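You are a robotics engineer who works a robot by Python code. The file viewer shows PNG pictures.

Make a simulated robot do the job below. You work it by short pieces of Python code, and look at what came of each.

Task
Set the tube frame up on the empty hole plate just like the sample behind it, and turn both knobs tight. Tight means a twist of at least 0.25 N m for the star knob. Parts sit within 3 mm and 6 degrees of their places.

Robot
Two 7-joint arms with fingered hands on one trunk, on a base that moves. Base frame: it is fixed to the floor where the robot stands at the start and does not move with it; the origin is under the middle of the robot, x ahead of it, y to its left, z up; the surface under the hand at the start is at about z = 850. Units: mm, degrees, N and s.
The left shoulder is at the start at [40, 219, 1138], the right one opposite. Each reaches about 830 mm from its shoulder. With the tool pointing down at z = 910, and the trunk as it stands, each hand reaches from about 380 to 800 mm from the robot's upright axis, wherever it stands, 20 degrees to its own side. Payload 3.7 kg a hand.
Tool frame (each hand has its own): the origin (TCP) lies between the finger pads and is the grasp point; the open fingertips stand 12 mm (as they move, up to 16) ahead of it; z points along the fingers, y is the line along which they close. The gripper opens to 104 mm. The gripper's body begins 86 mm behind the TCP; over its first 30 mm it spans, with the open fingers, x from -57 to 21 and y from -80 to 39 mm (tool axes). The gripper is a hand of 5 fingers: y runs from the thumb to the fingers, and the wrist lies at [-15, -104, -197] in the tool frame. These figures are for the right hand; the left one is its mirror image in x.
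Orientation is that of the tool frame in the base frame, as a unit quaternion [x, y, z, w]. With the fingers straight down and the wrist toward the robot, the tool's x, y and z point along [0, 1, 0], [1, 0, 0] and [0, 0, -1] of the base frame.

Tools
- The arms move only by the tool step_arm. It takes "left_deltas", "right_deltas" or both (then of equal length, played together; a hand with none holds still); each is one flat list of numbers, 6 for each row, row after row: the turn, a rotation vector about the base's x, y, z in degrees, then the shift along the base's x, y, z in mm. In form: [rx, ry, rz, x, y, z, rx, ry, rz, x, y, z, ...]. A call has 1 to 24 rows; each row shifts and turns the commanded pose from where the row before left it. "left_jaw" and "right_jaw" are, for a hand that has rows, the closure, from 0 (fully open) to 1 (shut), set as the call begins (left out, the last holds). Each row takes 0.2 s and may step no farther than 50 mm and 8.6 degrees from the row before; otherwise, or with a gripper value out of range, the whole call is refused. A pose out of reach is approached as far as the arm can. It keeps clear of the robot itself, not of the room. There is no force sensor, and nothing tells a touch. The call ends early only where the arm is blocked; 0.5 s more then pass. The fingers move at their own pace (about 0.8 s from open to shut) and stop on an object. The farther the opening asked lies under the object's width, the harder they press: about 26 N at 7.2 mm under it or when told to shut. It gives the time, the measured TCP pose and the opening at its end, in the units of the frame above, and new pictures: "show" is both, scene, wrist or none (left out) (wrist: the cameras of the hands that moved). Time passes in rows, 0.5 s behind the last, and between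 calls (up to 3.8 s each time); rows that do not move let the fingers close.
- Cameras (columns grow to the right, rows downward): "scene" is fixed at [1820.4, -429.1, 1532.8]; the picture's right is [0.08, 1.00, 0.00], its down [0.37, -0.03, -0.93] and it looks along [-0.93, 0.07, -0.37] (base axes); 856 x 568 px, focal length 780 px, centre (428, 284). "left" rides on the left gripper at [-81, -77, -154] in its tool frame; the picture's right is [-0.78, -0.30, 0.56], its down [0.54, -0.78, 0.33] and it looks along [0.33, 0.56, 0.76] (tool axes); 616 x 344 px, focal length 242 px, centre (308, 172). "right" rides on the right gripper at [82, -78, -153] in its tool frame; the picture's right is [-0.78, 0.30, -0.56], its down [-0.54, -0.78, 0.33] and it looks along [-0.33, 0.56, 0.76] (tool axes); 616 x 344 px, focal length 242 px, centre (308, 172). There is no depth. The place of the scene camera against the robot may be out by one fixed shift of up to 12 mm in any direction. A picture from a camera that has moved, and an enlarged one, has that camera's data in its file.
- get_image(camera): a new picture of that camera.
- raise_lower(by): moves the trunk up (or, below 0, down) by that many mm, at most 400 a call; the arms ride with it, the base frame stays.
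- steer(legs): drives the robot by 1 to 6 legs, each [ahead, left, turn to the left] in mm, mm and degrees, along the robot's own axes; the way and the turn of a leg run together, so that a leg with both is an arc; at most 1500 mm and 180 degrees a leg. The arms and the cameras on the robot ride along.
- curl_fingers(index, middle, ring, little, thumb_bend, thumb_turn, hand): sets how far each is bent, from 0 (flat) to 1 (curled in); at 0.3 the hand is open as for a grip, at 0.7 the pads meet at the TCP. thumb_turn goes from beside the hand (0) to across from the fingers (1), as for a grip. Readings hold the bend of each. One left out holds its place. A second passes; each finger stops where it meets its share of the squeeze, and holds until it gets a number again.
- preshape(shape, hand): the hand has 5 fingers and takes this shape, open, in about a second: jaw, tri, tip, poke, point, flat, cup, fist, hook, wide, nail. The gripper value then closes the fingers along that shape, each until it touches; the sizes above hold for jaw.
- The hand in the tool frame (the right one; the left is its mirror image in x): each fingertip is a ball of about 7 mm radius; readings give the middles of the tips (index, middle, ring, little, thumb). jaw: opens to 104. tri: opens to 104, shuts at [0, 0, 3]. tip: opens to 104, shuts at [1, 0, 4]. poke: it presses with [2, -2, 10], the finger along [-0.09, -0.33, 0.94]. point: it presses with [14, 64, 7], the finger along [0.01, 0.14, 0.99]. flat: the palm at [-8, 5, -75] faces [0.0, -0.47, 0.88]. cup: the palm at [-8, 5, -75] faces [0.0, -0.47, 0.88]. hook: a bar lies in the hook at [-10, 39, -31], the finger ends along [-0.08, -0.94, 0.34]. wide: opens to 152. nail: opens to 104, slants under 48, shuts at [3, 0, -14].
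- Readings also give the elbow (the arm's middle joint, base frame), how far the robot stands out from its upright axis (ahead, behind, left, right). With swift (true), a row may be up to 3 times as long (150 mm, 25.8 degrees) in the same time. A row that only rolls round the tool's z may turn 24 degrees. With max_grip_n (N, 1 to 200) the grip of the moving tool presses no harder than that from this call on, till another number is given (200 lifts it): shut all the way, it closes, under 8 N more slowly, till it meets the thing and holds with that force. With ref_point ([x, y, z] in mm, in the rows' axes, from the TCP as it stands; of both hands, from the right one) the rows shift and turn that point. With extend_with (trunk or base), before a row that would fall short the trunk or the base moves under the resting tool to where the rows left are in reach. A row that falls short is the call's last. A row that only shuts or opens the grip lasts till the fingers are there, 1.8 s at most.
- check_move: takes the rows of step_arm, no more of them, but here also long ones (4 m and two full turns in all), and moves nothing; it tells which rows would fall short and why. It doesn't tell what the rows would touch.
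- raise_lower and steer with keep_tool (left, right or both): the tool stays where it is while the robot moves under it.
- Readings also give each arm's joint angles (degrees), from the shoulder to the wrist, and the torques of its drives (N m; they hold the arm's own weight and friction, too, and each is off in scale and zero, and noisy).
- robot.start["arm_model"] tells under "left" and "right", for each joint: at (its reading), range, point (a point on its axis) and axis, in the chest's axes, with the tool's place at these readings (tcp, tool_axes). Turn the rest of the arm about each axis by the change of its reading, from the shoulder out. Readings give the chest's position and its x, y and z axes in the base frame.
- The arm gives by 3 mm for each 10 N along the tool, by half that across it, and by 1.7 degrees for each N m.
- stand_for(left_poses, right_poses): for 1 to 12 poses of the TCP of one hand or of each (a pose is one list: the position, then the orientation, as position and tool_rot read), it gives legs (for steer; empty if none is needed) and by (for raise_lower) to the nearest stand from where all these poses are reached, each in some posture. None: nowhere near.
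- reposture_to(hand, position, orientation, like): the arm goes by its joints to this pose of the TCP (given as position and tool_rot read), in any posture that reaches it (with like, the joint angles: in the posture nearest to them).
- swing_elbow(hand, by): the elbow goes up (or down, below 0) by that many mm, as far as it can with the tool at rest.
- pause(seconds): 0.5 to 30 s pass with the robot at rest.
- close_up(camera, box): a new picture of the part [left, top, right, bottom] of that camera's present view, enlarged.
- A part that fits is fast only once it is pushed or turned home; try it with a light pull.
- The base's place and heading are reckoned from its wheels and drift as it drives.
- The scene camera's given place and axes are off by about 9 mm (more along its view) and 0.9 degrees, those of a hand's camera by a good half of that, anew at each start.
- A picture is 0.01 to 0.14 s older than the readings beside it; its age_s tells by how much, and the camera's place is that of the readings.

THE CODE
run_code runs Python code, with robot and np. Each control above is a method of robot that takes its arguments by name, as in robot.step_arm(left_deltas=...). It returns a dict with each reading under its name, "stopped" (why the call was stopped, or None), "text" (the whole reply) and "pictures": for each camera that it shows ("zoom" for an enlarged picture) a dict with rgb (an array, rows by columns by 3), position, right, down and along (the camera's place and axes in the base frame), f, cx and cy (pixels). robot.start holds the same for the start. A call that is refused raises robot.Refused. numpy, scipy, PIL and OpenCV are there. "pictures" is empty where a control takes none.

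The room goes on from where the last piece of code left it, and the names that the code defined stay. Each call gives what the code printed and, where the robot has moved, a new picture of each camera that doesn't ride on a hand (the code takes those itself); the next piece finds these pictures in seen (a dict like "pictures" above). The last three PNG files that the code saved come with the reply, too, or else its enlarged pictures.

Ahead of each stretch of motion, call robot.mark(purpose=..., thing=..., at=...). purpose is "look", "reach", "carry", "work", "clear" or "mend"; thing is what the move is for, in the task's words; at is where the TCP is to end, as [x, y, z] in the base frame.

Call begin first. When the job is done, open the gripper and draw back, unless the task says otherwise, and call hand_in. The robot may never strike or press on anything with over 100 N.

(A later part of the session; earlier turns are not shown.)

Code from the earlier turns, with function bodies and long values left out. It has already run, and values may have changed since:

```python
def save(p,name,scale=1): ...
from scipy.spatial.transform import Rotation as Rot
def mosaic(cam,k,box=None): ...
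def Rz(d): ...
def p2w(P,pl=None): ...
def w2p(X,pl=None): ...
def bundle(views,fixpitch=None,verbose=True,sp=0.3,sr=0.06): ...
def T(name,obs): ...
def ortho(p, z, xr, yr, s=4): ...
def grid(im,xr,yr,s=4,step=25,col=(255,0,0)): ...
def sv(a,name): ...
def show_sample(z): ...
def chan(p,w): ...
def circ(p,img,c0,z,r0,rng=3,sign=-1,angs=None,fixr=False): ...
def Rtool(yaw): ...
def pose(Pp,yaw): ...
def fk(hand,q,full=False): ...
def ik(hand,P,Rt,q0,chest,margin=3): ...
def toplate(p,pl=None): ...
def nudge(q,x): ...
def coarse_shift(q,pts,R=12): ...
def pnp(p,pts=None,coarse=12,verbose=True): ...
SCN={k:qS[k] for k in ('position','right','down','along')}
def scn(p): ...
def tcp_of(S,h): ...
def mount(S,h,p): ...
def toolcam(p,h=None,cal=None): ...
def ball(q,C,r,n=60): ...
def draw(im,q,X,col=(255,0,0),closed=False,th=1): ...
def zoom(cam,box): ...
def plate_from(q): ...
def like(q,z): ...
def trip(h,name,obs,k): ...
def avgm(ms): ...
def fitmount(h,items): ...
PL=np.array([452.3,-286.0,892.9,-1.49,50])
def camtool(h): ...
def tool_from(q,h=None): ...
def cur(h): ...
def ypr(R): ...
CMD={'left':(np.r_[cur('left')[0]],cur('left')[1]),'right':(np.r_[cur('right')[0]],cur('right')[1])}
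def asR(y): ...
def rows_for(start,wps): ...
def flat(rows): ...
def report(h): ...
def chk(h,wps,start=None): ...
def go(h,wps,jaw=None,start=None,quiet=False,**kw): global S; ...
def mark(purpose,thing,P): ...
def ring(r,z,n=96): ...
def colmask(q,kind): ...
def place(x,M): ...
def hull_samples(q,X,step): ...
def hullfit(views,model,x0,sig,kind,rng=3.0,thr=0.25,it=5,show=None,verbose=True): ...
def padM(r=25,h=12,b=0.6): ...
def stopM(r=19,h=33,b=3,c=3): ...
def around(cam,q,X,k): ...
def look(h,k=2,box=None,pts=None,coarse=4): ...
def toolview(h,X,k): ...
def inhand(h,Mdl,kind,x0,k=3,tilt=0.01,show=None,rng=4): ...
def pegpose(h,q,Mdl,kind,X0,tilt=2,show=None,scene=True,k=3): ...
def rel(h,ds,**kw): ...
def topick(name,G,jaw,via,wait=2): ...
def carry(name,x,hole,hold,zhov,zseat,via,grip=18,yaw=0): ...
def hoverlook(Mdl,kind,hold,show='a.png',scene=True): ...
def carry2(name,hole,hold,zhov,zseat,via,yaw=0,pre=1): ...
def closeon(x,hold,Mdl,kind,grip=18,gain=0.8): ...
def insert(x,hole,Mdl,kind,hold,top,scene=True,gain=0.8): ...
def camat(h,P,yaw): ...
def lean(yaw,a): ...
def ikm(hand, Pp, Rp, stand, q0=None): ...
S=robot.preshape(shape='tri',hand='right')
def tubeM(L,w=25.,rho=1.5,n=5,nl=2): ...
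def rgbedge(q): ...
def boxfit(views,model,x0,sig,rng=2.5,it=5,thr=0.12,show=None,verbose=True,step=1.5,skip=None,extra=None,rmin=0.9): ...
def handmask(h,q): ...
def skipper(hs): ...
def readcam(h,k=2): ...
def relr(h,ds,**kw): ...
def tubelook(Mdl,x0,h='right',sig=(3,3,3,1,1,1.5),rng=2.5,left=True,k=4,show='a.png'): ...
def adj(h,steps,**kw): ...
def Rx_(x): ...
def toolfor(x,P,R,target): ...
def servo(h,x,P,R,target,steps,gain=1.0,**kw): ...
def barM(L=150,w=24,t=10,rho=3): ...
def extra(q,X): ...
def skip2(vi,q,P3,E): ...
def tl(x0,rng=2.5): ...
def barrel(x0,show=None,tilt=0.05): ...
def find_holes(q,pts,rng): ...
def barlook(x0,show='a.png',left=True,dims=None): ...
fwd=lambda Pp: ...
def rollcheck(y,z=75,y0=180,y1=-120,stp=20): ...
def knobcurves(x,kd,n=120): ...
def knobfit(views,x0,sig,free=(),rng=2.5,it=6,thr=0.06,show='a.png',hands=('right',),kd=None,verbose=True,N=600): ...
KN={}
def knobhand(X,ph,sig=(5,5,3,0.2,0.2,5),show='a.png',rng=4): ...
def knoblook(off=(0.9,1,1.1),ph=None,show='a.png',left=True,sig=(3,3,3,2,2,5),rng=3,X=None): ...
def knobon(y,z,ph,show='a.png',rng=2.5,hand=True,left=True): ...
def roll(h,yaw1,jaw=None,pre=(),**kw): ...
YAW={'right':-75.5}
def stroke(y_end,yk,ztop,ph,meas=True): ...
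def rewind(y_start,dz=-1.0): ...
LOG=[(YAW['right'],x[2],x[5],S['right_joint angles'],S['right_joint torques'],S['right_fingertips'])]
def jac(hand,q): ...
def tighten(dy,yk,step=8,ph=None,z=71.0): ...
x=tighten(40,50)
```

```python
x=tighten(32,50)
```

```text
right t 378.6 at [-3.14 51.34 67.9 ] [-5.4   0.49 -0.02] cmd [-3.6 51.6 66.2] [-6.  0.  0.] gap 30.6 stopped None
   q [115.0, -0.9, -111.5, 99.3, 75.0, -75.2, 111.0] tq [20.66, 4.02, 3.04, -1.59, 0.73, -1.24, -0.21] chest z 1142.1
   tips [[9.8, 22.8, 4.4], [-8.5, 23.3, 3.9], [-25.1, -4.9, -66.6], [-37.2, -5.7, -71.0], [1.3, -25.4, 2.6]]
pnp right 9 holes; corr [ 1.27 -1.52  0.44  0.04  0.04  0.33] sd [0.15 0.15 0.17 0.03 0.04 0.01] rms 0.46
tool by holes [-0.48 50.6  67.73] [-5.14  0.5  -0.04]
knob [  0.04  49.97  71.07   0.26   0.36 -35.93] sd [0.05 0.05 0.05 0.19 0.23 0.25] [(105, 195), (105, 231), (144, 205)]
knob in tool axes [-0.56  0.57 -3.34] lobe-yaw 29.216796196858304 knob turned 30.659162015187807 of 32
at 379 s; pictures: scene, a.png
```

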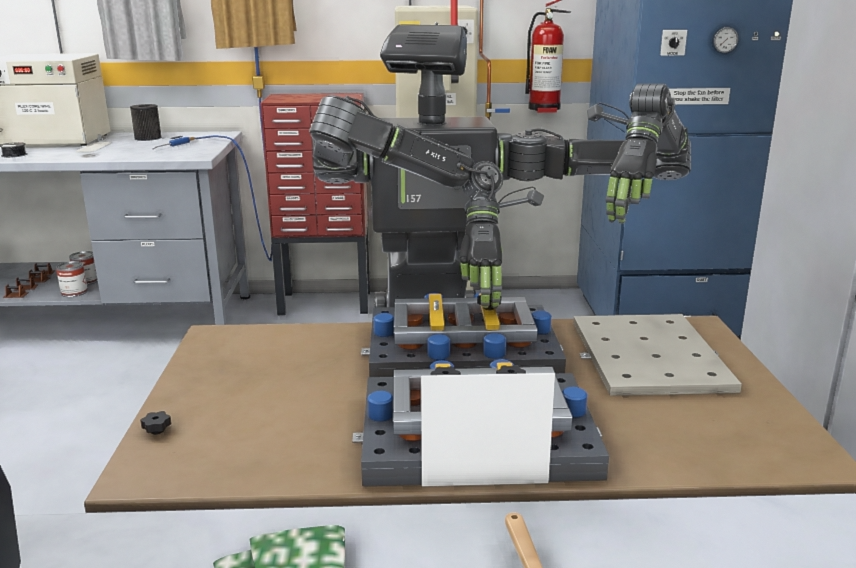

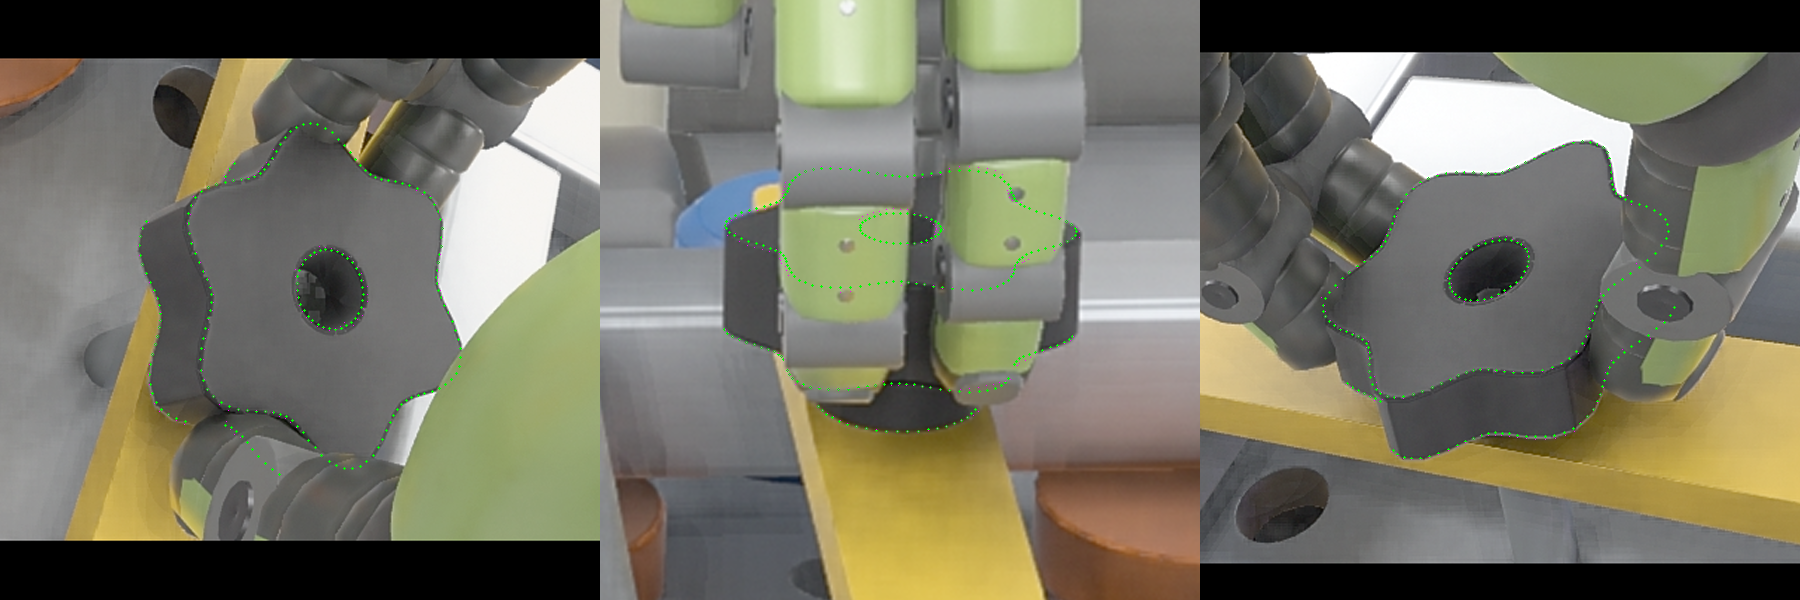

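```python
x=tighten(20,50,step=5)
print(jac('right',S['right_joint angles']))
```

```text
right t 379.7 at [-2.84 51.54 67.8 ] [-25.42   0.31  -0.48] cmd [-3.6 51.6 66.2] [-26.   0.   0.] gap 30.5 stopped None
   q [103.6, -4.3, -100.3, 91.3, 71.2, -97.8, 121.7] tq [19.59, 2.68, 3.52, -0.7, 0.93, -1.54, -0.17] chest z 1141.4
   tips [[9.8, 22.8, 4.4], [-9.1, 24.1, 4.5], [-25.1, -4.9, -66.6], [-37.2, -5.7, -71.0], [0.1, -25.0, 2.0]]
pnp right 7 holes; corr [ 2.04 -0.38 -0.51  0.03 -0.14  0.18] sd [0.25 0.2  0.22 0.05 0.06 0.01] rms 0.68
tool by holes [-0.25 50.84 67.22] [-25.32   0.39  -0.61]
knob [  0.08  50.11  70.97   0.35  -0.13 -53.28] sd [0.05 0.05 0.05 0.2  0.22 0.27] [(102, 195), (103, 227), (102, 197)]
knob in tool axes [-0.48  0.64 -3.75] lobe-yaw 32.04258087675715 knob turned 17.35288856796857 of 20
[[ 0.18  0.29 -0.08 -0.29 -0.2  -0.01  0.03]
 [ 0.   -0.36  0.27  0.04 -0.03  0.22  0.03]
 [ 0.41  0.07  0.26 -0.08 -0.1  -0.04  0.01]
 [-0.    0.24  0.97 -0.25 -0.05  0.84  0.55]
 [-1.   -0.    0.08  0.18  0.98  0.15 -0.27]
 [ 0.   -0.97  0.24  0.95 -0.2   0.53 -0.79]]
at 380 s; pictures: scene, a.png
```

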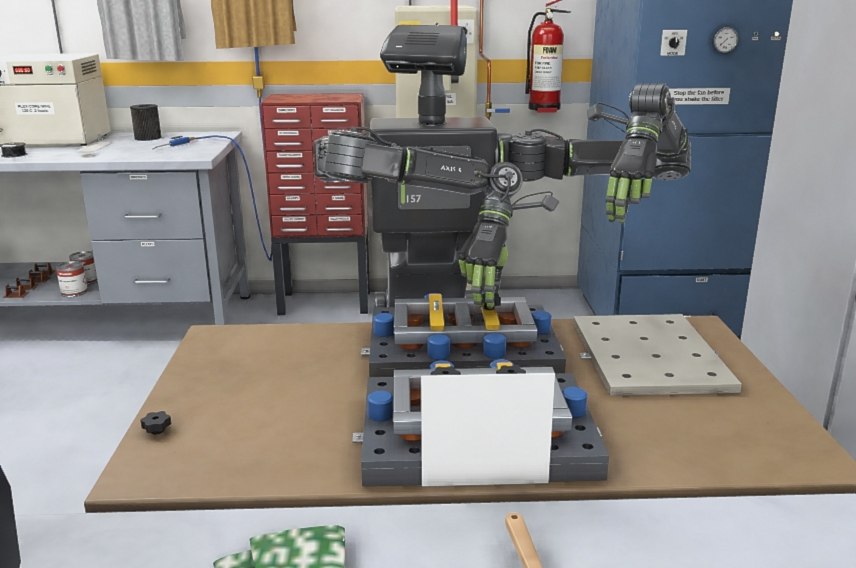

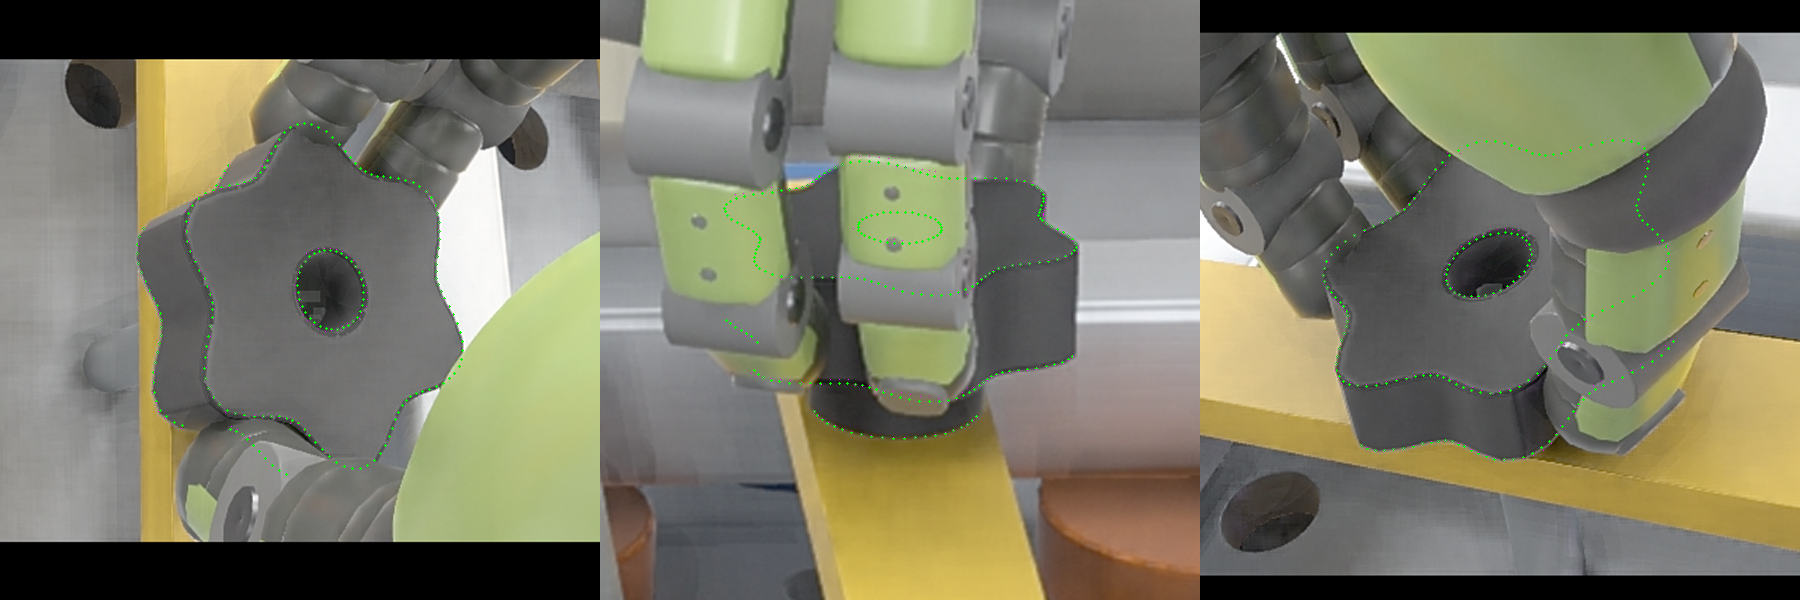

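```python
x=tighten(20,50,step=5)
T=np.array([robot.get_image(camera='left')['right_joint torques'] for _ in range(6)]); print(T)
```

```text
right t 380.7 at [-1.03 51.09 68.3 ] [-45.18   0.63  -0.6 ] cmd [-3.6 51.6 66.2] [-46.   0.   0.] gap 30.1 stopped None
   q [99.5, -9.3, -96.3, 81.2, 73.6, -109.7, 133.5] tq [20.24, 2.07, 3.62, -0.13, 1.06, -1.83, -0.12] chest z 1138.3
   tips [[10.7, 22.9, 2.0], [-7.0, 24.3, 4.2], [-25.1, -4.9, -66.6], [-37.2, -5.7, -71.0], [-2.3, -26.6, 1.4]]
pnp right 8 holes; corr [ 1.47  0.27 -0.35  0.04 -0.17  0.26] sd [0.26 0.15 0.31 0.03 0.08 0.02] rms 0.79
tool by holes [ 0.07 50.32 67.22] [-44.99   0.6   -0.74]
knob [  0.12  50.11  71.     0.21  -0.15 -67.78] sd [0.05 0.05 0.04 0.21 0.2  0.24] [(110, 197), (129, 223), (101, 205)]
knob in tool axes [-0.06  0.19 -3.79] lobe-yaw 37.212844458847385 knob turned 14.495492368317635 of 20
Traceback (most recent call last):
  File "code128", line 2, in <module>
    T=np.array([robot.get_image(camera='left')['right_joint torques'] for _ in range(6)]); print(T)
                ~~~~~~~~~~~~~~~~~~~~~~~~~~~~~~^^^^^^^^^^^^^^^^^^^^^^^
KeyError: 'right_joint torques'
at 381 s; pictures: scene, a.png
```

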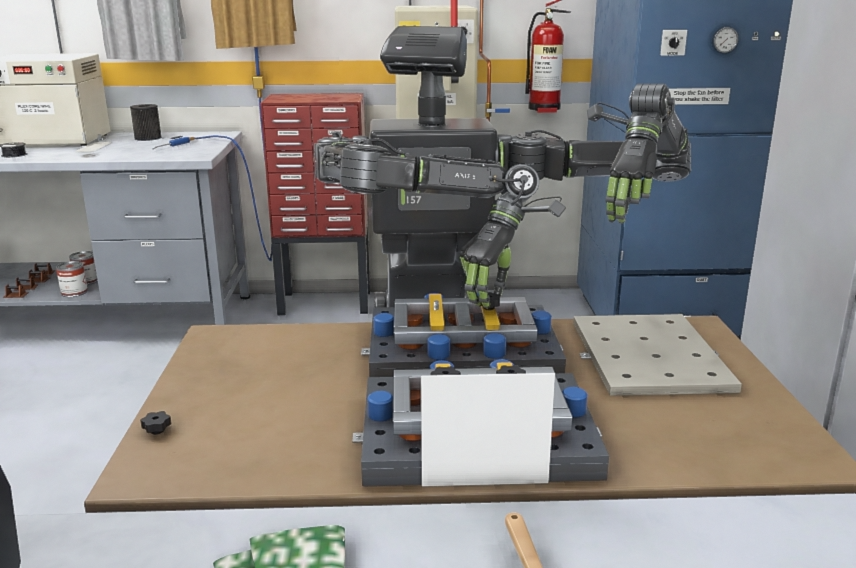

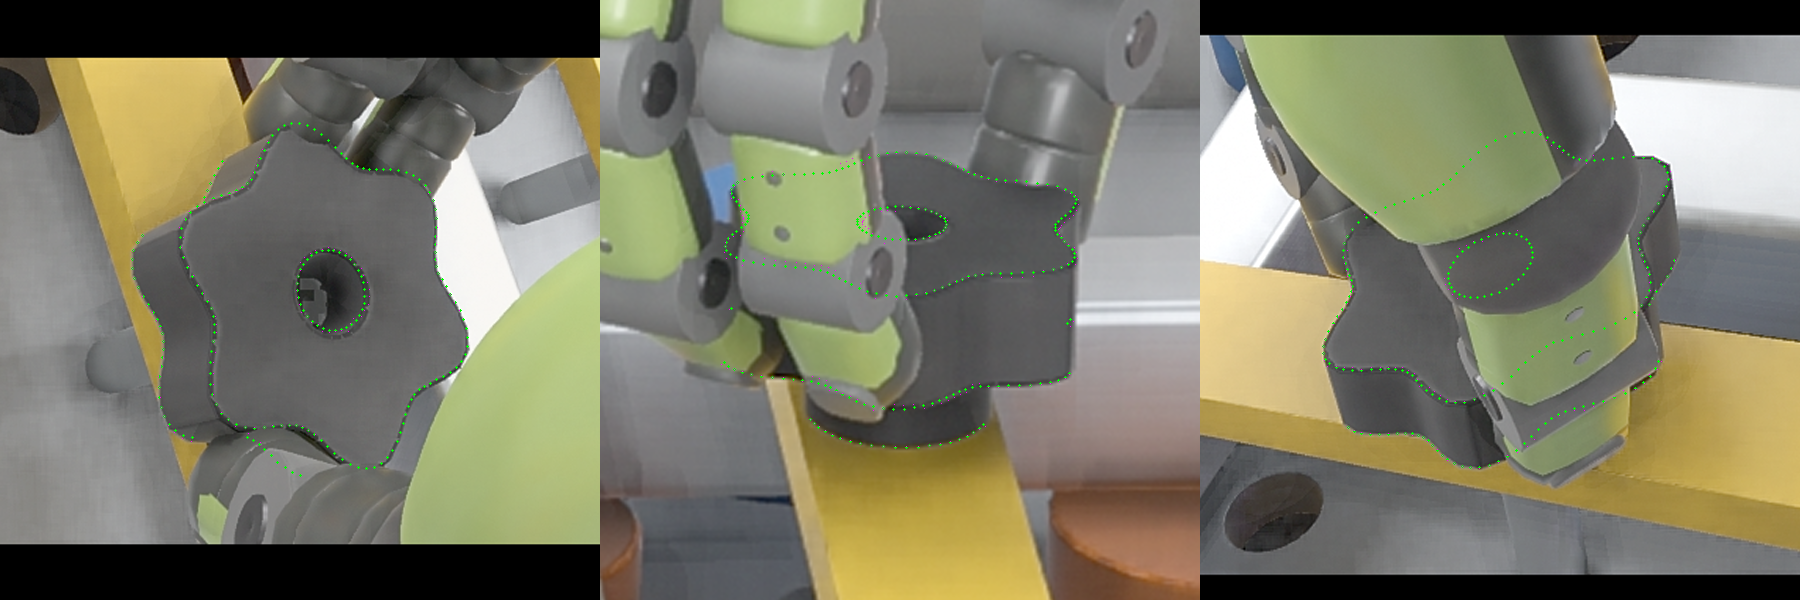

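```python
x=tighten(18,50,step=4.5)
S_t=S; qT,PT,RT=look('right',3); print(ypr(RT))
```

```text
right t 382.0 at [-1.09 49.49 66.3 ] [-63.22   0.47  -0.47] cmd [-3.6 51.6 66.2] [-64.   0.   0.] gap 30.0 stopped None
   q [98.8, -14.2, -97.3, 70.0, 80.2, -114.6, 144.9] tq [19.6, 1.74, 3.44, -0.79, 1.14, -1.73, 0.1] chest z 1141.6
   tips [[9.5, 20.2, 4.5], [-6.4, 22.9, 4.1], [-25.1, -4.9, -66.6], [-37.2, -5.7, -71.0], [-0.7, -26.5, 2.3]]
pnp right 6 holes; corr [ 1.41  0.47 -0.58  0.09 -0.21  0.22] sd [0.29 0.22 0.28 0.05 0.08 0.02] rms 0.56
tool by holes [ 0.96 49.31 67.23] [-63.13   0.63  -0.81]
knob [  0.04  49.85  70.86   0.41   0.19 -85.23] sd [0.05 0.05 0.05 0.21 0.2  0.25] [(96, 196), (155, 231), (106, 205)]
knob in tool axes [-0.51 -0.9  -3.63] lobe-yaw 37.908086797190336 knob turned 17.451283588197953 of 18
pnp right 10 holes; corr [ 1.66  0.65 -0.56  0.04 -0.15  0.21] sd [0.19 0.15 0.18 0.03 0.05 0.01] rms 0.8
tool by holes [ 1.05 49.36 67.37] [-63.14   0.58  -0.76]
[-63.14   0.58  -0.76]
at 382 s; pictures: scene, a.png
```

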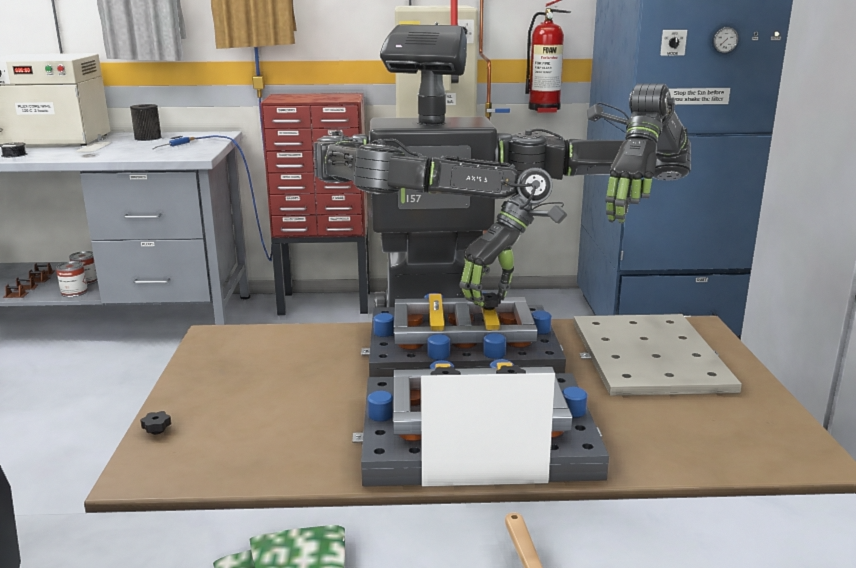

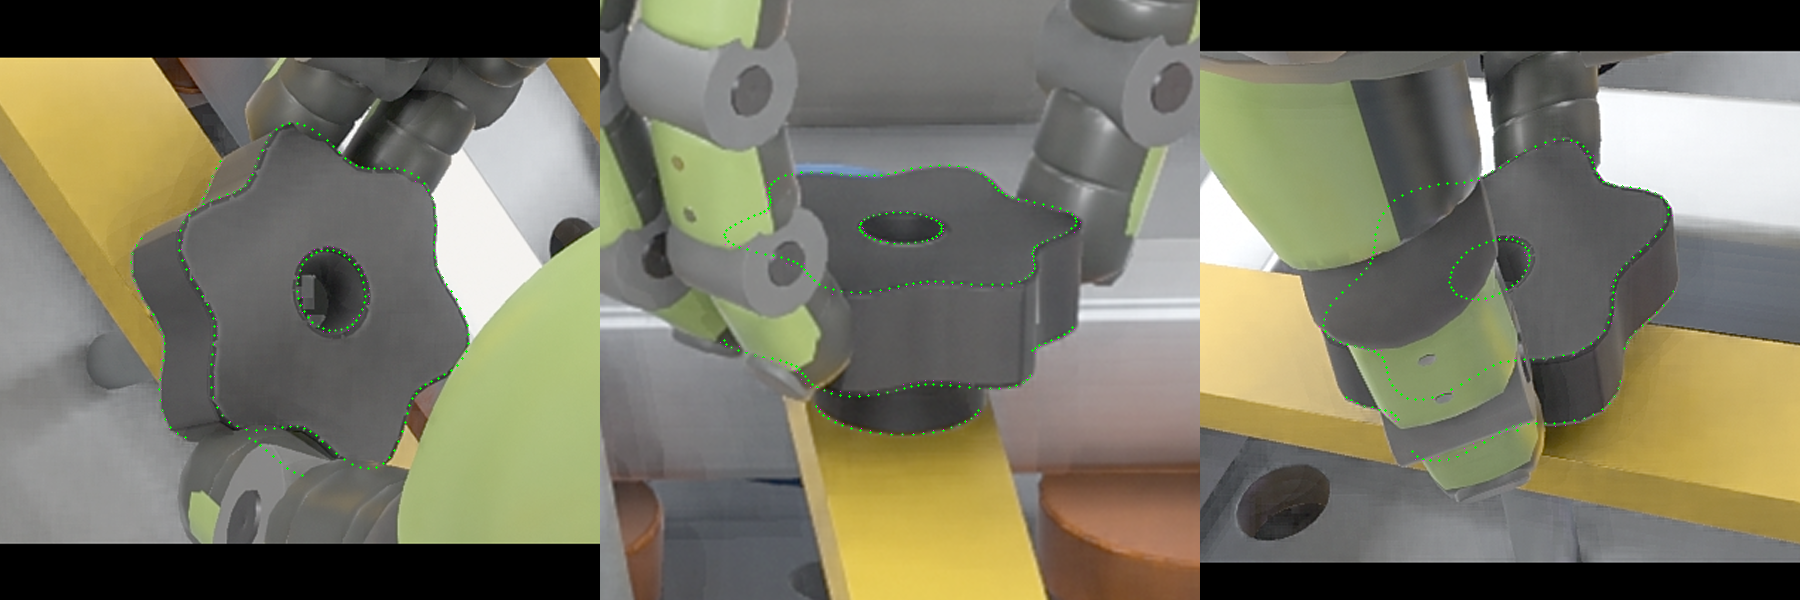

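```python
mark('clear','star knob',CMD['right'][0]+[3,-2,2])
go('right',['w','w'],jaw=0.44)
q2_,P2,R2=look('right',3)
print('spring-back: shift',P2-PT,'turn',np.degrees(Rot.from_matrix(R2@RT.T).as_rotvec()))
dT=np.array(S_t['right_joint torques'])-S['right_joint torques']; print('dq',np.array(S_t['right_joint angles'])-S['right_joint angles'],'dtau',dT)
J=jac('right',S['right_joint angles']); sg=np.array([.5,.45,.25,.45,.12,.1,.06])
A=np.vstack([J.T/sg[:,None],np.diag([1/20,1/20,1/20,1/0.25,1/0.25,1/2.])]); b=np.r_[dT/sg,np.zeros(6)]
w=np.linalg.lstsq(A,b,rcond=None)[0]; print('wrench',w,'sd',np.sqrt(np.diag(np.linalg.inv(A.T@A))))
x,P,R,vs=knobon(50,70.9,-85)
```

```text
right t 384.3 at [-3.03 47.44 68.2 ] [-64.14   0.05  -0.22] cmd [-3.6 51.6 66.2] [-64.   0.   0.] gap 58.8 stopped None
   q [98.6, -14.4, -97.3, 69.2, 80.6, -115.2, 145.0] tq [21.44, 2.67, 3.17, -1.66, -0.35, -0.37, -0.1] chest z 1141.2
   tips [[9.3, 37.9, 4.3], [-7.4, 35.8, 4.6], [-24.7, -7.4, -55.2], [-36.2, -9.5, -62.1], [0.5, -37.5, 2.7]]
pnp right 10 holes; corr [ 0.59  0.51 -0.64  0.06 -0.02  0.08] sd [0.19 0.15 0.16 0.03 0.05 0.01] rms 0.78
tool by holes [-0.99 47.47 67.79] [-64.03   0.21  -0.39]
spring-back: shift [-2.04 -1.89  0.43] turn [-0.36  0.38 -0.88]
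dq [ 0.2  0.2  0.   0.8 -0.4  0.6 -0.1] dtau [-1.84 -0.93  0.27  0.87  1.49 -1.36  0.2 ]
wrench [-8.31 -2.62  0.88 -0.11 -0.06 -0.63] sd [0.94 1.07 0.77 0.21 0.18 0.14]
pnp right 8 holes; corr [ 0.49  0.55 -0.74  0.05 -0.04  0.09] sd [0.24 0.17 0.23 0.04 0.07 0.02] rms 0.73
tool by holes [-1.01 47.47 67.69] [-64.02   0.2   -0.41]
knob [  0.09  50.04  70.93   0.06   0.01 -85.  ] sd [0.05 0.05 0.04 0.18 0.2  0.24] [(101, 196), (188, 231), (105, 203)]
knob in tool axes [ 2.14 -1.82 -3.22] lobe-yaw 39.020106710891326 tool-cmd [ 2.59 -4.13  1.49]
at 384 s; pictures: scene, a.png
```

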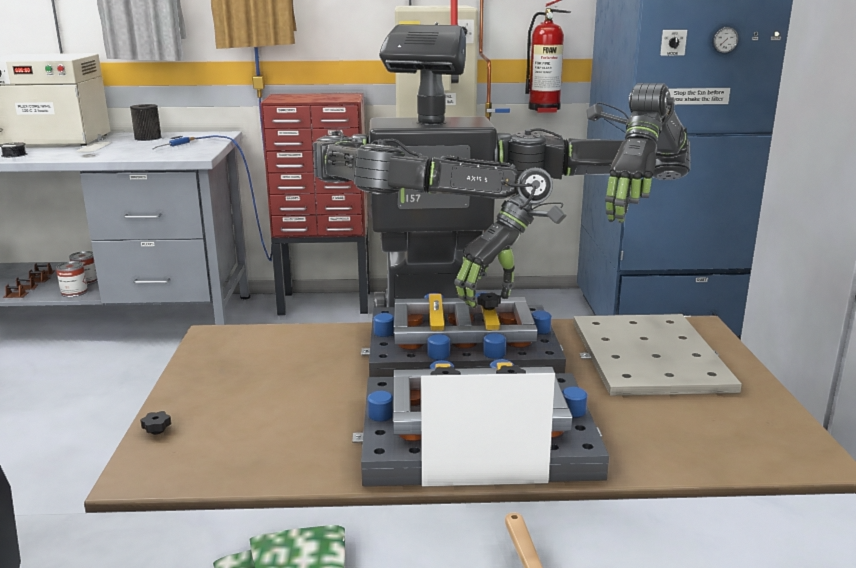

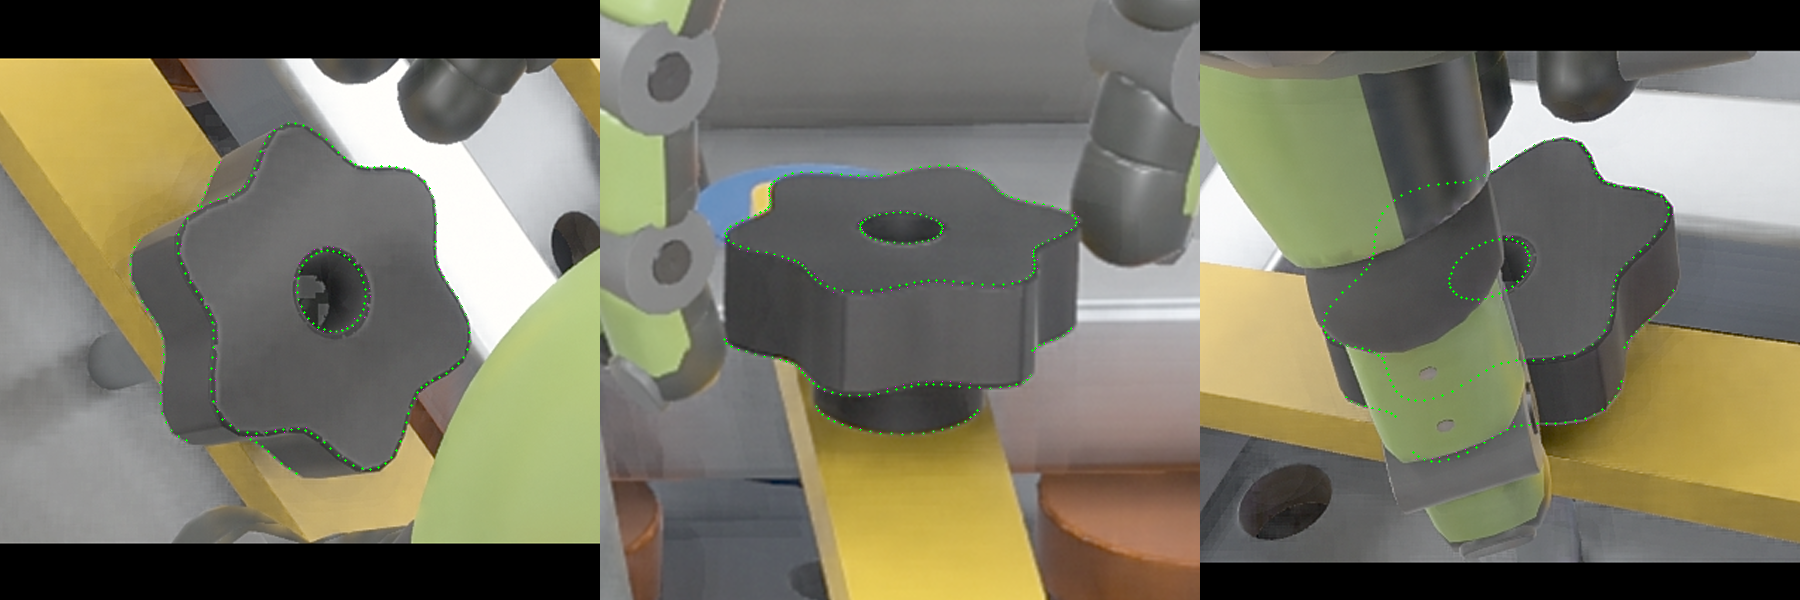

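```python
P0=CMD['right'][0]
wp=[(P0+[0,0,14],None,14),(P0+[0,0,50],None,20),((10,-30,140),-58,45),((120,-300,125),-48.2,47),((205,-425,75),-48.2,42)]
r=chk('right',wp)
if 'every row' in r['text']:
    mark('reach','star knob',[225,-485,77])
    go('right',wp)
    b0=np.array(S['robot x, y, heading']); Pb,Rb=cur('right'); Sb=S
    S=robot.steer(legs=[[20,-60,0]]); print(S['text'])
    print(cur('right')[0]-Pb,ypr(cur('right')[1]),np.array(S['robot x, y, heading'])-b0)
```

```text
16 rows: every row is in reach
right fingertips at the last pose, as now bent (base frame): [[677.0, -742.0, 967.0], [663.0, -752.0, 967.0], [622.0, -731.0, 1025.0], [612.0, -736.0, 1032.0], [621.0, -691.0, 967.0]]
right t 388.5 at [ 203.74 -425.75   75.7 ] [-48.27   0.13  -0.32] cmd [ 205. -425.   75.] [-48.2   0.    0. ] gap 58.8 stopped None
   q [106.8, 40.1, -117.6, 64.4, 72.0, -70.5, 79.4] tq [24.44, -0.82, 3.54, -3.08, -0.6, 0.24, -0.06] chest z 1141.8
   tips [[9.3, 37.9, 4.3], [-7.4, 35.8, 4.6], [-24.7, -7.4, -55.2], [-36.2, -9.5, -62.1], [0.5, -37.5, 2.7]]
time_s: 390.1
left_position: [417.1, -47.8, 1106.2]
left_tool_rot: [0.864, 0.503, 0.0, 0.002]
left_finger_gap: 37.9
left_shape: tri
left_bend: [0.55, 0.55, 0.95, 0.96, 0.55, 1.0]
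left_fingertips: [[-9.0, 25.0, 3.8], [9.0, 25.7, 3.7], [24.8, -7.5, -56.7], [36.5, -8.5, -61.9], [0.2, -27.2, 3.0]]
left_joint angles: [83.9, 81.4, -49.9, 113.5, 100.6, -84.2, 5.0]
left_joint torques: [6.7, 2.09, 6.54, -2.17, 0.2, 0.35, 0.1]
left_elbow: [118.0, 148.6, 1149.9]
right_position: [665.7, -780.3, 968.0]
right_tool_rot: [0.939, 0.343, 0.003, 0.0]
right_finger_gap: 58.8
right_shape: tri
right_bend: [0.47, 0.47, 0.95, 0.96, 0.48, 1.0]
right_fingertips: [[9.3, 37.9, 4.3], [-7.4, 35.8, 4.6], [-24.7, -7.4, -55.2], [-36.2, -9.5, -62.1], [0.5, -37.5, 2.7]]
right_joint angles: [106.8, 40.1, -117.5, 64.5, 72.0, -70.5, 79.5]
right_joint torques: [25.3, -0.4, 3.33, -2.5, -0.67, 0.13, -0.03]
right_elbow: [306.6, -795.1, 1207.9]
trunk travel left (down, up): [-379.0, 93.0]
robot x, y, heading: [16.2, -382.5, 0.5]
stands out: [698.0, 357.0, 598.0, 484.0]
chest position: [18.9, -384.9, 1141.4]
chest axes: [[1.0, 0.0041, -0.0024], [-0.0041, 1.0, 0.0007], [0.0024, -0.0007, 1.0]]
[ 22.44 -62.84  -0.6 ] [-48.38   0.13  -0.32] [ 22.7 -61.9   0.2]
at 390 s; pictures: scene
```

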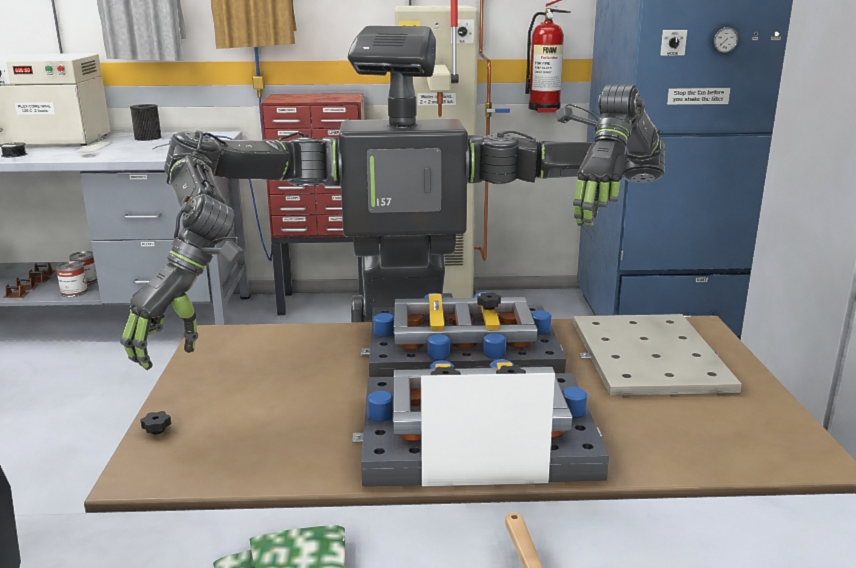

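```python
dR_=np.array([22.4,-63.3,0]); CMD['right']=(CMD['right'][0]+dR_,Rtool(-48.31)); YAW['right']=-48.31
dL=w2p(np.array(S['left_position']))-w2p(np.array(Sb['left_position'])); print(dL); CMD['left']=(CMD['left'][0]+dL*[1,1,0],Rz(-0.11)@CMD['left'][1])
qn=pnp(mosaic('left',3,[150,0,616,344]),coarse=6)
print('plate before',plate_from(qLp),'now',plate_from(qn),'PL',PL)
save(qn,'a.png',0.8)
zk=around('scene',SCN,KN['k2'][:3],6); xk,_=knobfit([zk],KN['k2'][:6],[3,3,0.05,0.05,0.05,5],show=None)
wpK2=[((262,-505,35),-48.2,30),((268,-507,4),-48.2,20)]
r=chk('right',wpK2+[((268,-507,-24),-48.2,20)])
```

```text
[ 22.88 -64.13   0.5 ]
pnp left 22 holes; corr [ 0.98  0.08 -0.01 -0.05 -0.12  0.05] sd [0.17 0.16 0.11 0.02 0.03 0.01] rms 0.33
plate before [ 450.29 -287.02  892.34   -1.51   50.  ] now [ 451.13 -286.18  892.91   -1.54   50.  ] PL [ 452.3  -286.    892.9    -1.49   50.  ]
knob [ 268.85 -508.21  -17.9     0.01   -0.     41.78] sd [0.11 0.07 0.05 0.05 0.05 0.35] [(219, 227)]
6 rows: every row is in reach
right fingertips at the last pose, as now bent (base frame): [[736.0, -822.0, 865.0], [723.0, -832.0, 865.0], [682.0, -810.0, 923.0], [672.0, -816.0, 930.0], [681.0, -770.0, 866.0]]
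at 390 s; pictures: scene, a.png
```

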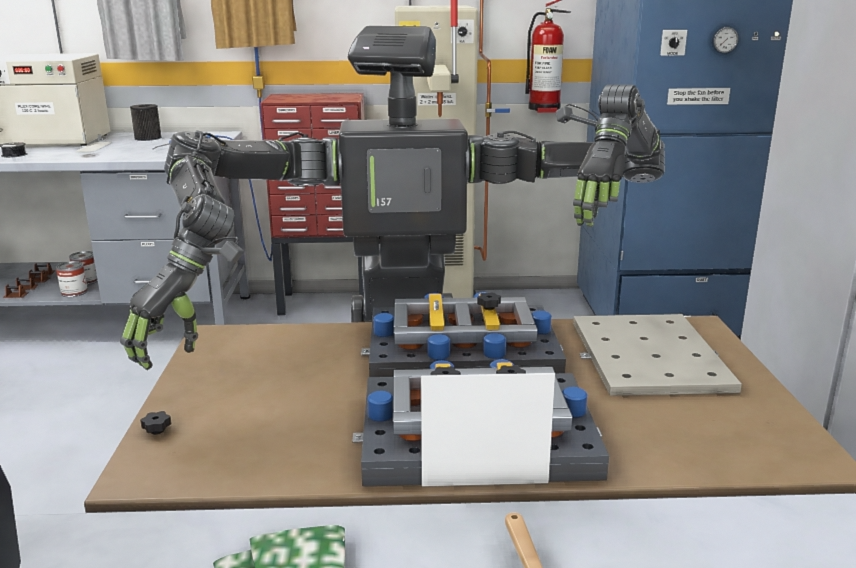

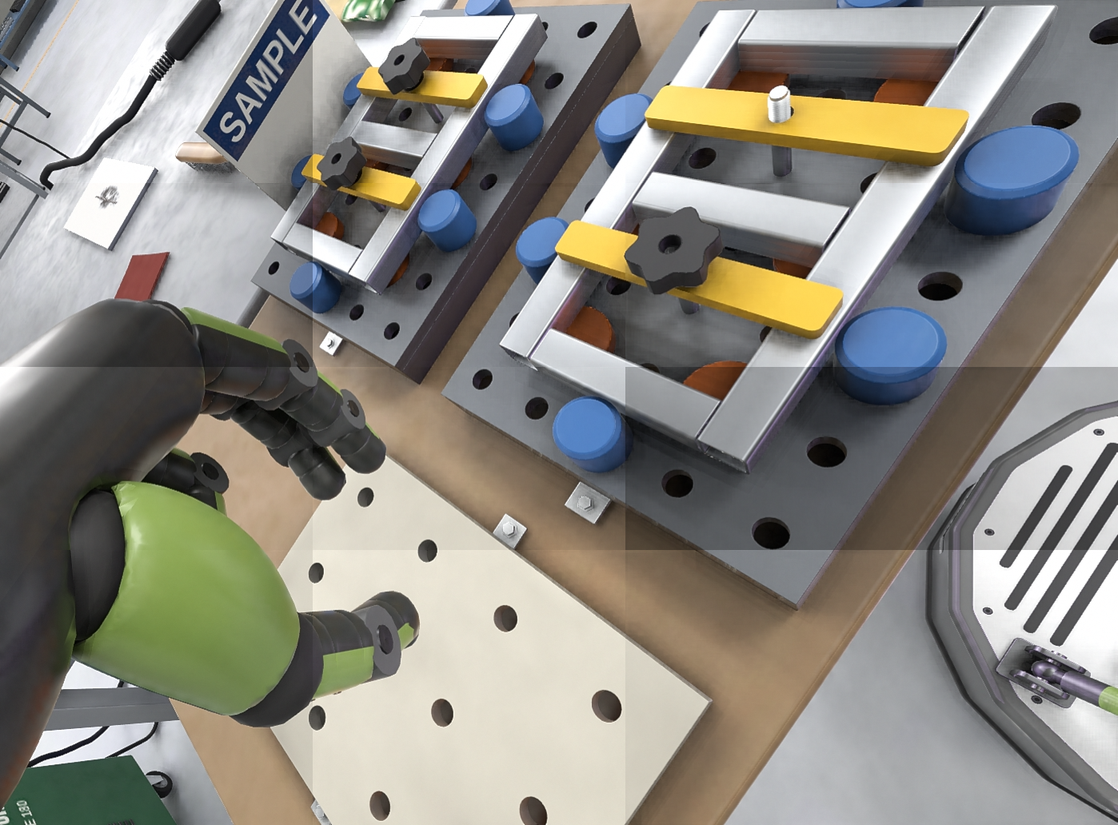

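```python
mark('reach','star knob',[268.8,-508.2,5])
go('right',[((262,-505,35),-48.2,30),((268.5,-507,3),-48.2,20)])
x,P,R=knobhand(KN['k2'][:3],41.8)
zs=around('scene',SCN,[269,-508,0],6); save(zs,'b.png')
```

```text
right t 392.1 at [ 266.08 -507.35    2.6 ] [-48.38   0.13  -0.32] cmd [ 268.5 -507.     3. ] [-48.2   0.    0. ] gap 58.8 stopped None
   q [93.9, 32.0, -114.5, 42.8, 73.3, -60.8, 71.5] tq [26.44, 0.71, 2.64, -3.42, -0.45, 0.35, -0.16] chest z 1141.0
   tips [[9.3, 37.9, 4.3], [-7.4, 35.8, 4.6], [-24.7, -7.4, -55.2], [-36.2, -9.5, -62.1], [0.5, -37.5, 2.7]]
knob [ 267.82 -507.35  -16.67    0.08    0.02   41.79] sd [0.06 0.22 0.39 0.18 0.19 0.3 ] [(170, 194)]
tool (camera) [ 266.26 -506.87    4.55] [-48.42   0.14  -0.38] knob in tool axes [ 0.71  1.34 21.23]
at 392 s; pictures: scene, a.png, b.png
```

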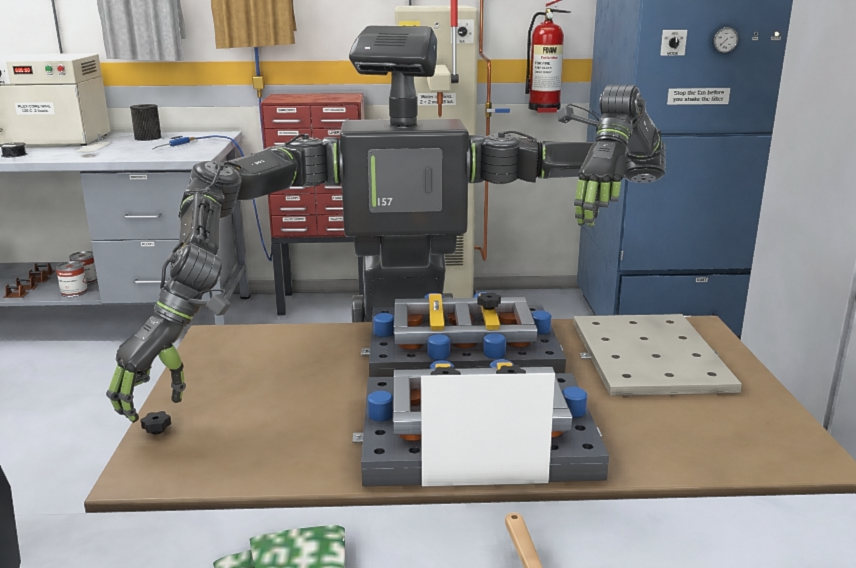

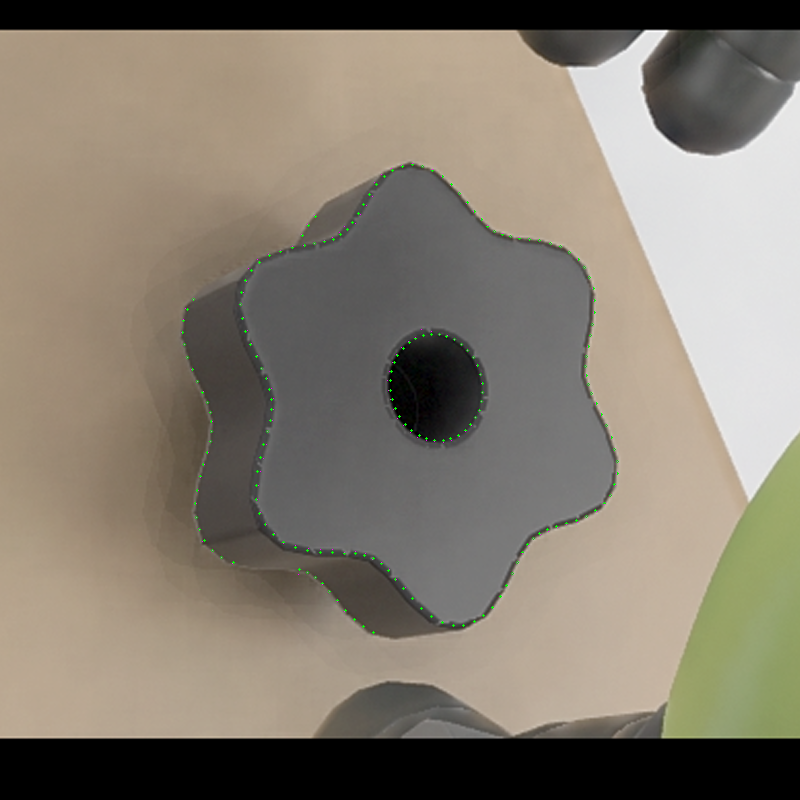

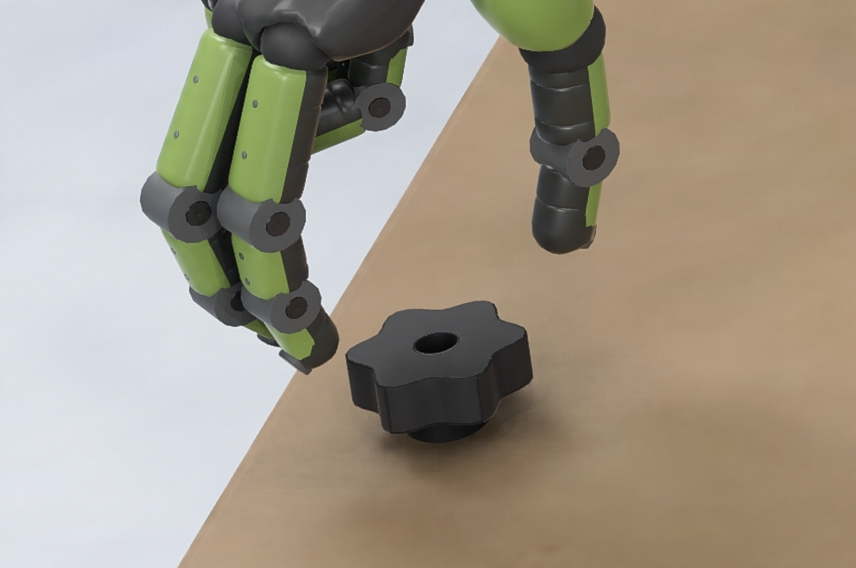

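```python
mark('reach','star knob',[268.8,-508.2,-21])
rel('right',[((1.7,0.4,-16),8),((1.7,0.4,-24.2),4.2)],quiet=True)
go('right',['w','w','w','w','w'],jaw=1.0)
x,P,R=knobhand(cur('right')[0]+[0,0,4.5],41.8,sig=(5,5,3,2,2,5))
zs=around('scene',SCN,[269,-508,0],6); save(zs,'b.png')
wp=[(CMD['right'][0]+[0,0,8],None,4),(CMD['right'][0]+[-3,2,45],None,19),((225,-450,85),-30,42),((110,-270,125),42,46),((10,-85,120),112,46),((-4,-49,103),120,25),((-4,-49,86),120,18)]
r=chk('right',wp[:]); print(len(rows_for(CMD['right'],wp)[0]))
```

```text
right t 395.8 at [ 267.74 -505.61  -21.9 ] [-48.38   0.13  -0.32] cmd [ 270.2 -506.6  -21.2] [-48.2   0.    0. ] gap 30.7 stopped None
   q [90.8, 30.8, -114.0, 40.6, 72.5, -58.7, 72.1] tq [27.51, 1.23, 2.33, -3.22, -0.55, 0.28, -0.06] chest z 1141.0
   tips [[9.6, 22.5, 3.8], [-8.2, 22.1, 2.8], [-25.1, -6.0, -62.4], [-36.4, -6.6, -69.2], [-1.0, -25.5, 2.8]]
knob [ 267.1  -507.52  -15.64   -0.37    1.01   42.7 ] sd [0.08 0.3  0.5  0.44 0.71 0.42] [(116, 195)]
tool (camera) [ 268.01 -507.19  -20.07] [-48.46   0.1   -0.27] knob in tool axes [-0.87 -0.35 -4.43]
28 rows: every row is in reach
right fingertips at the last pose, as now bent (base frame): [[454.0, -373.0, 1009.0], [472.0, -368.0, 1010.0], [494.0, -392.0, 1075.0], [505.0, -391.0, 1081.0], [475.0, -417.0, 1010.0]]
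28
at 396 s; pictures: scene, a.png, b.png
```

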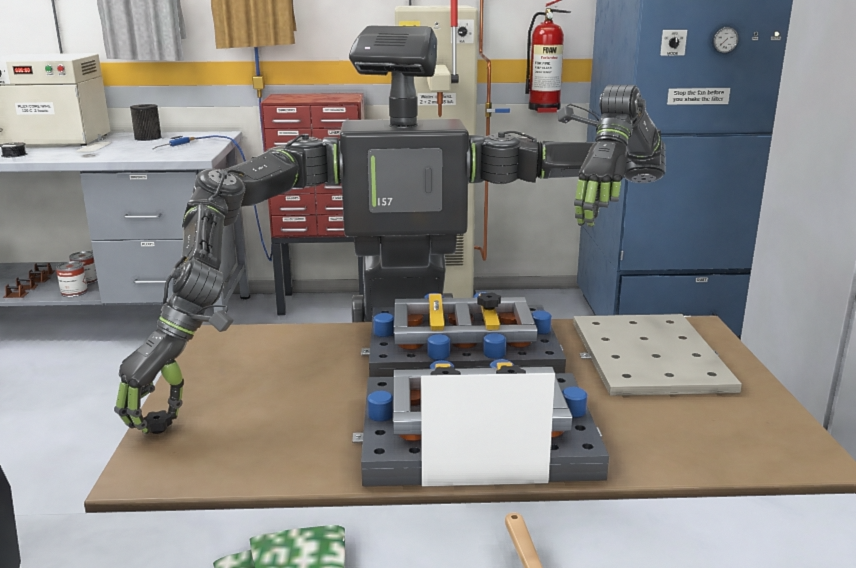

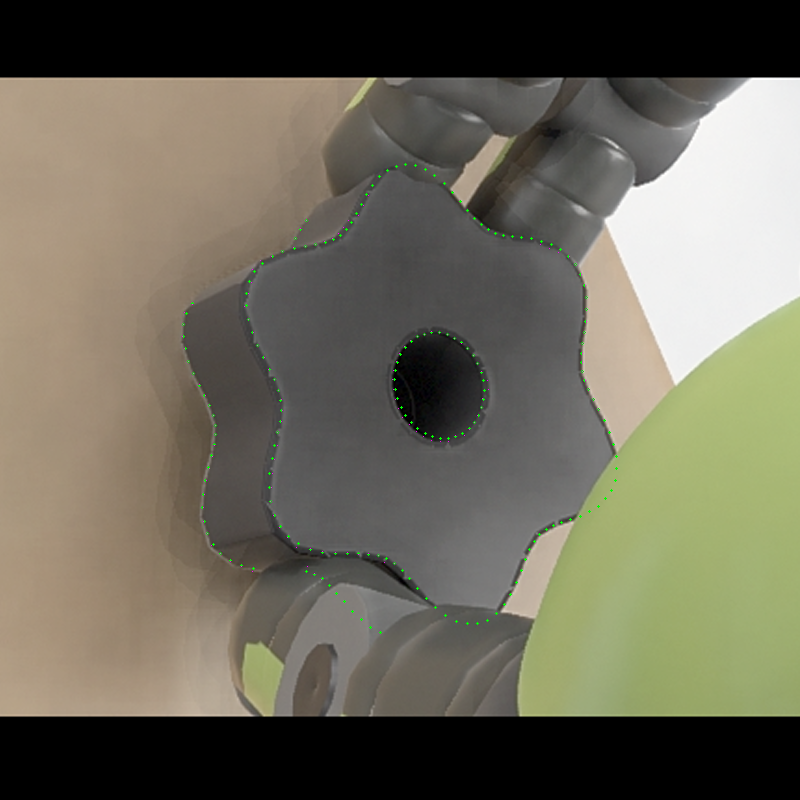

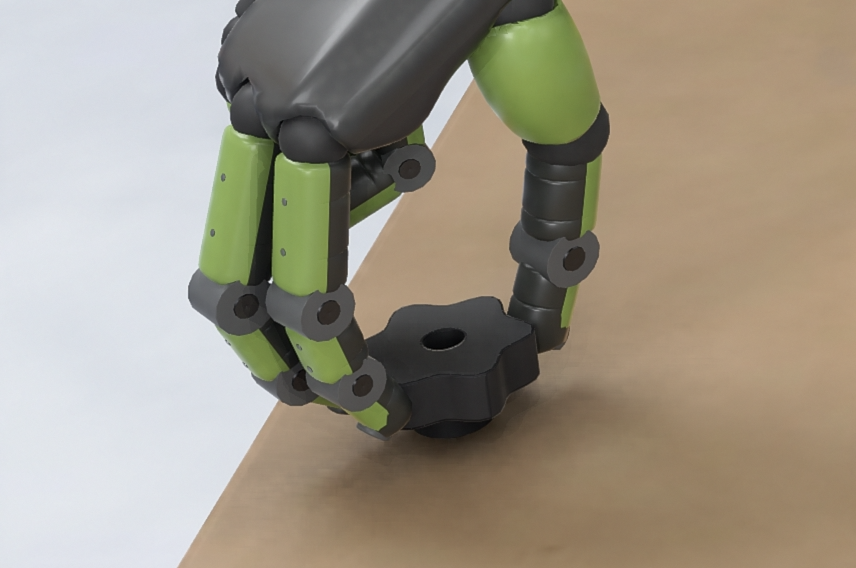

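```python
P0=CMD['right'][0]
wp=[(P0+[0,0,8],None,4),(P0+[-3,2,45],None,19),((225,-450,85),-24,42),((110,-270,125),34,46),((10,-85,118),83.5,46),((-3.3,-45.9,102),100,25),((-3.3,-45.9,86),104,9)]
r=chk('right',wp)
if 'every row' in r['text']:
    mark('carry','star knob',[-0.5,-49.5,88])
    go('right',wp); YAW['right']=104
    x,P,R,vs=knoblook(off=(0.9,0,3.5))
```

```text
24 rows: every row is in reach
right fingertips at the last pose, as now bent (base frame): [[431.0, -312.0, 975.0], [449.0, -307.0, 975.0], [472.0, -332.0, 1041.0], [483.0, -330.0, 1047.0], [452.0, -356.0, 975.0]]
right t 401.1 at [ -5.02 -45.35  85.1 ] [103.78   0.14   0.71] cmd [ -3.3 -45.9  86. ] [104.   0.   0.] gap 29.2 stopped None
   q [95.2, 21.5, -90.7, 90.2, 117.7, -60.8, -39.0] tq [23.98, 1.88, 4.71, -0.52, 0.4, 0.64, 0.0] chest z 1140.2
   tips [[7.7, 21.0, 3.5], [-9.9, 23.4, 4.1], [-25.1, -4.8, -65.8], [-36.9, -5.8, -69.6], [-2.3, -25.6, 3.0]]
pnp right 6 holes; corr [ 3.29 -0.55 -1.09  0.13 -0.17 -0.  ] sd [0.19 0.45 0.22 0.1  0.04 0.02] rms 0.83
tool by holes [ -3.19 -45.15  84.67] [103.86   0.23   0.66]
knob [ -1.02 -44.99  88.52  -0.1    0.09 135.78] sd [0.05 0.04 0.04 0.18 0.18 0.24] [(111, 195), (182, 231), (96, 208)]
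hub foot [ -1.06 -45.03  64.52] knob in tool axes [-2.1  -0.33 -3.87] lobe-yaw 31.926839424564434
at 401 s; pictures: scene, a.png
```

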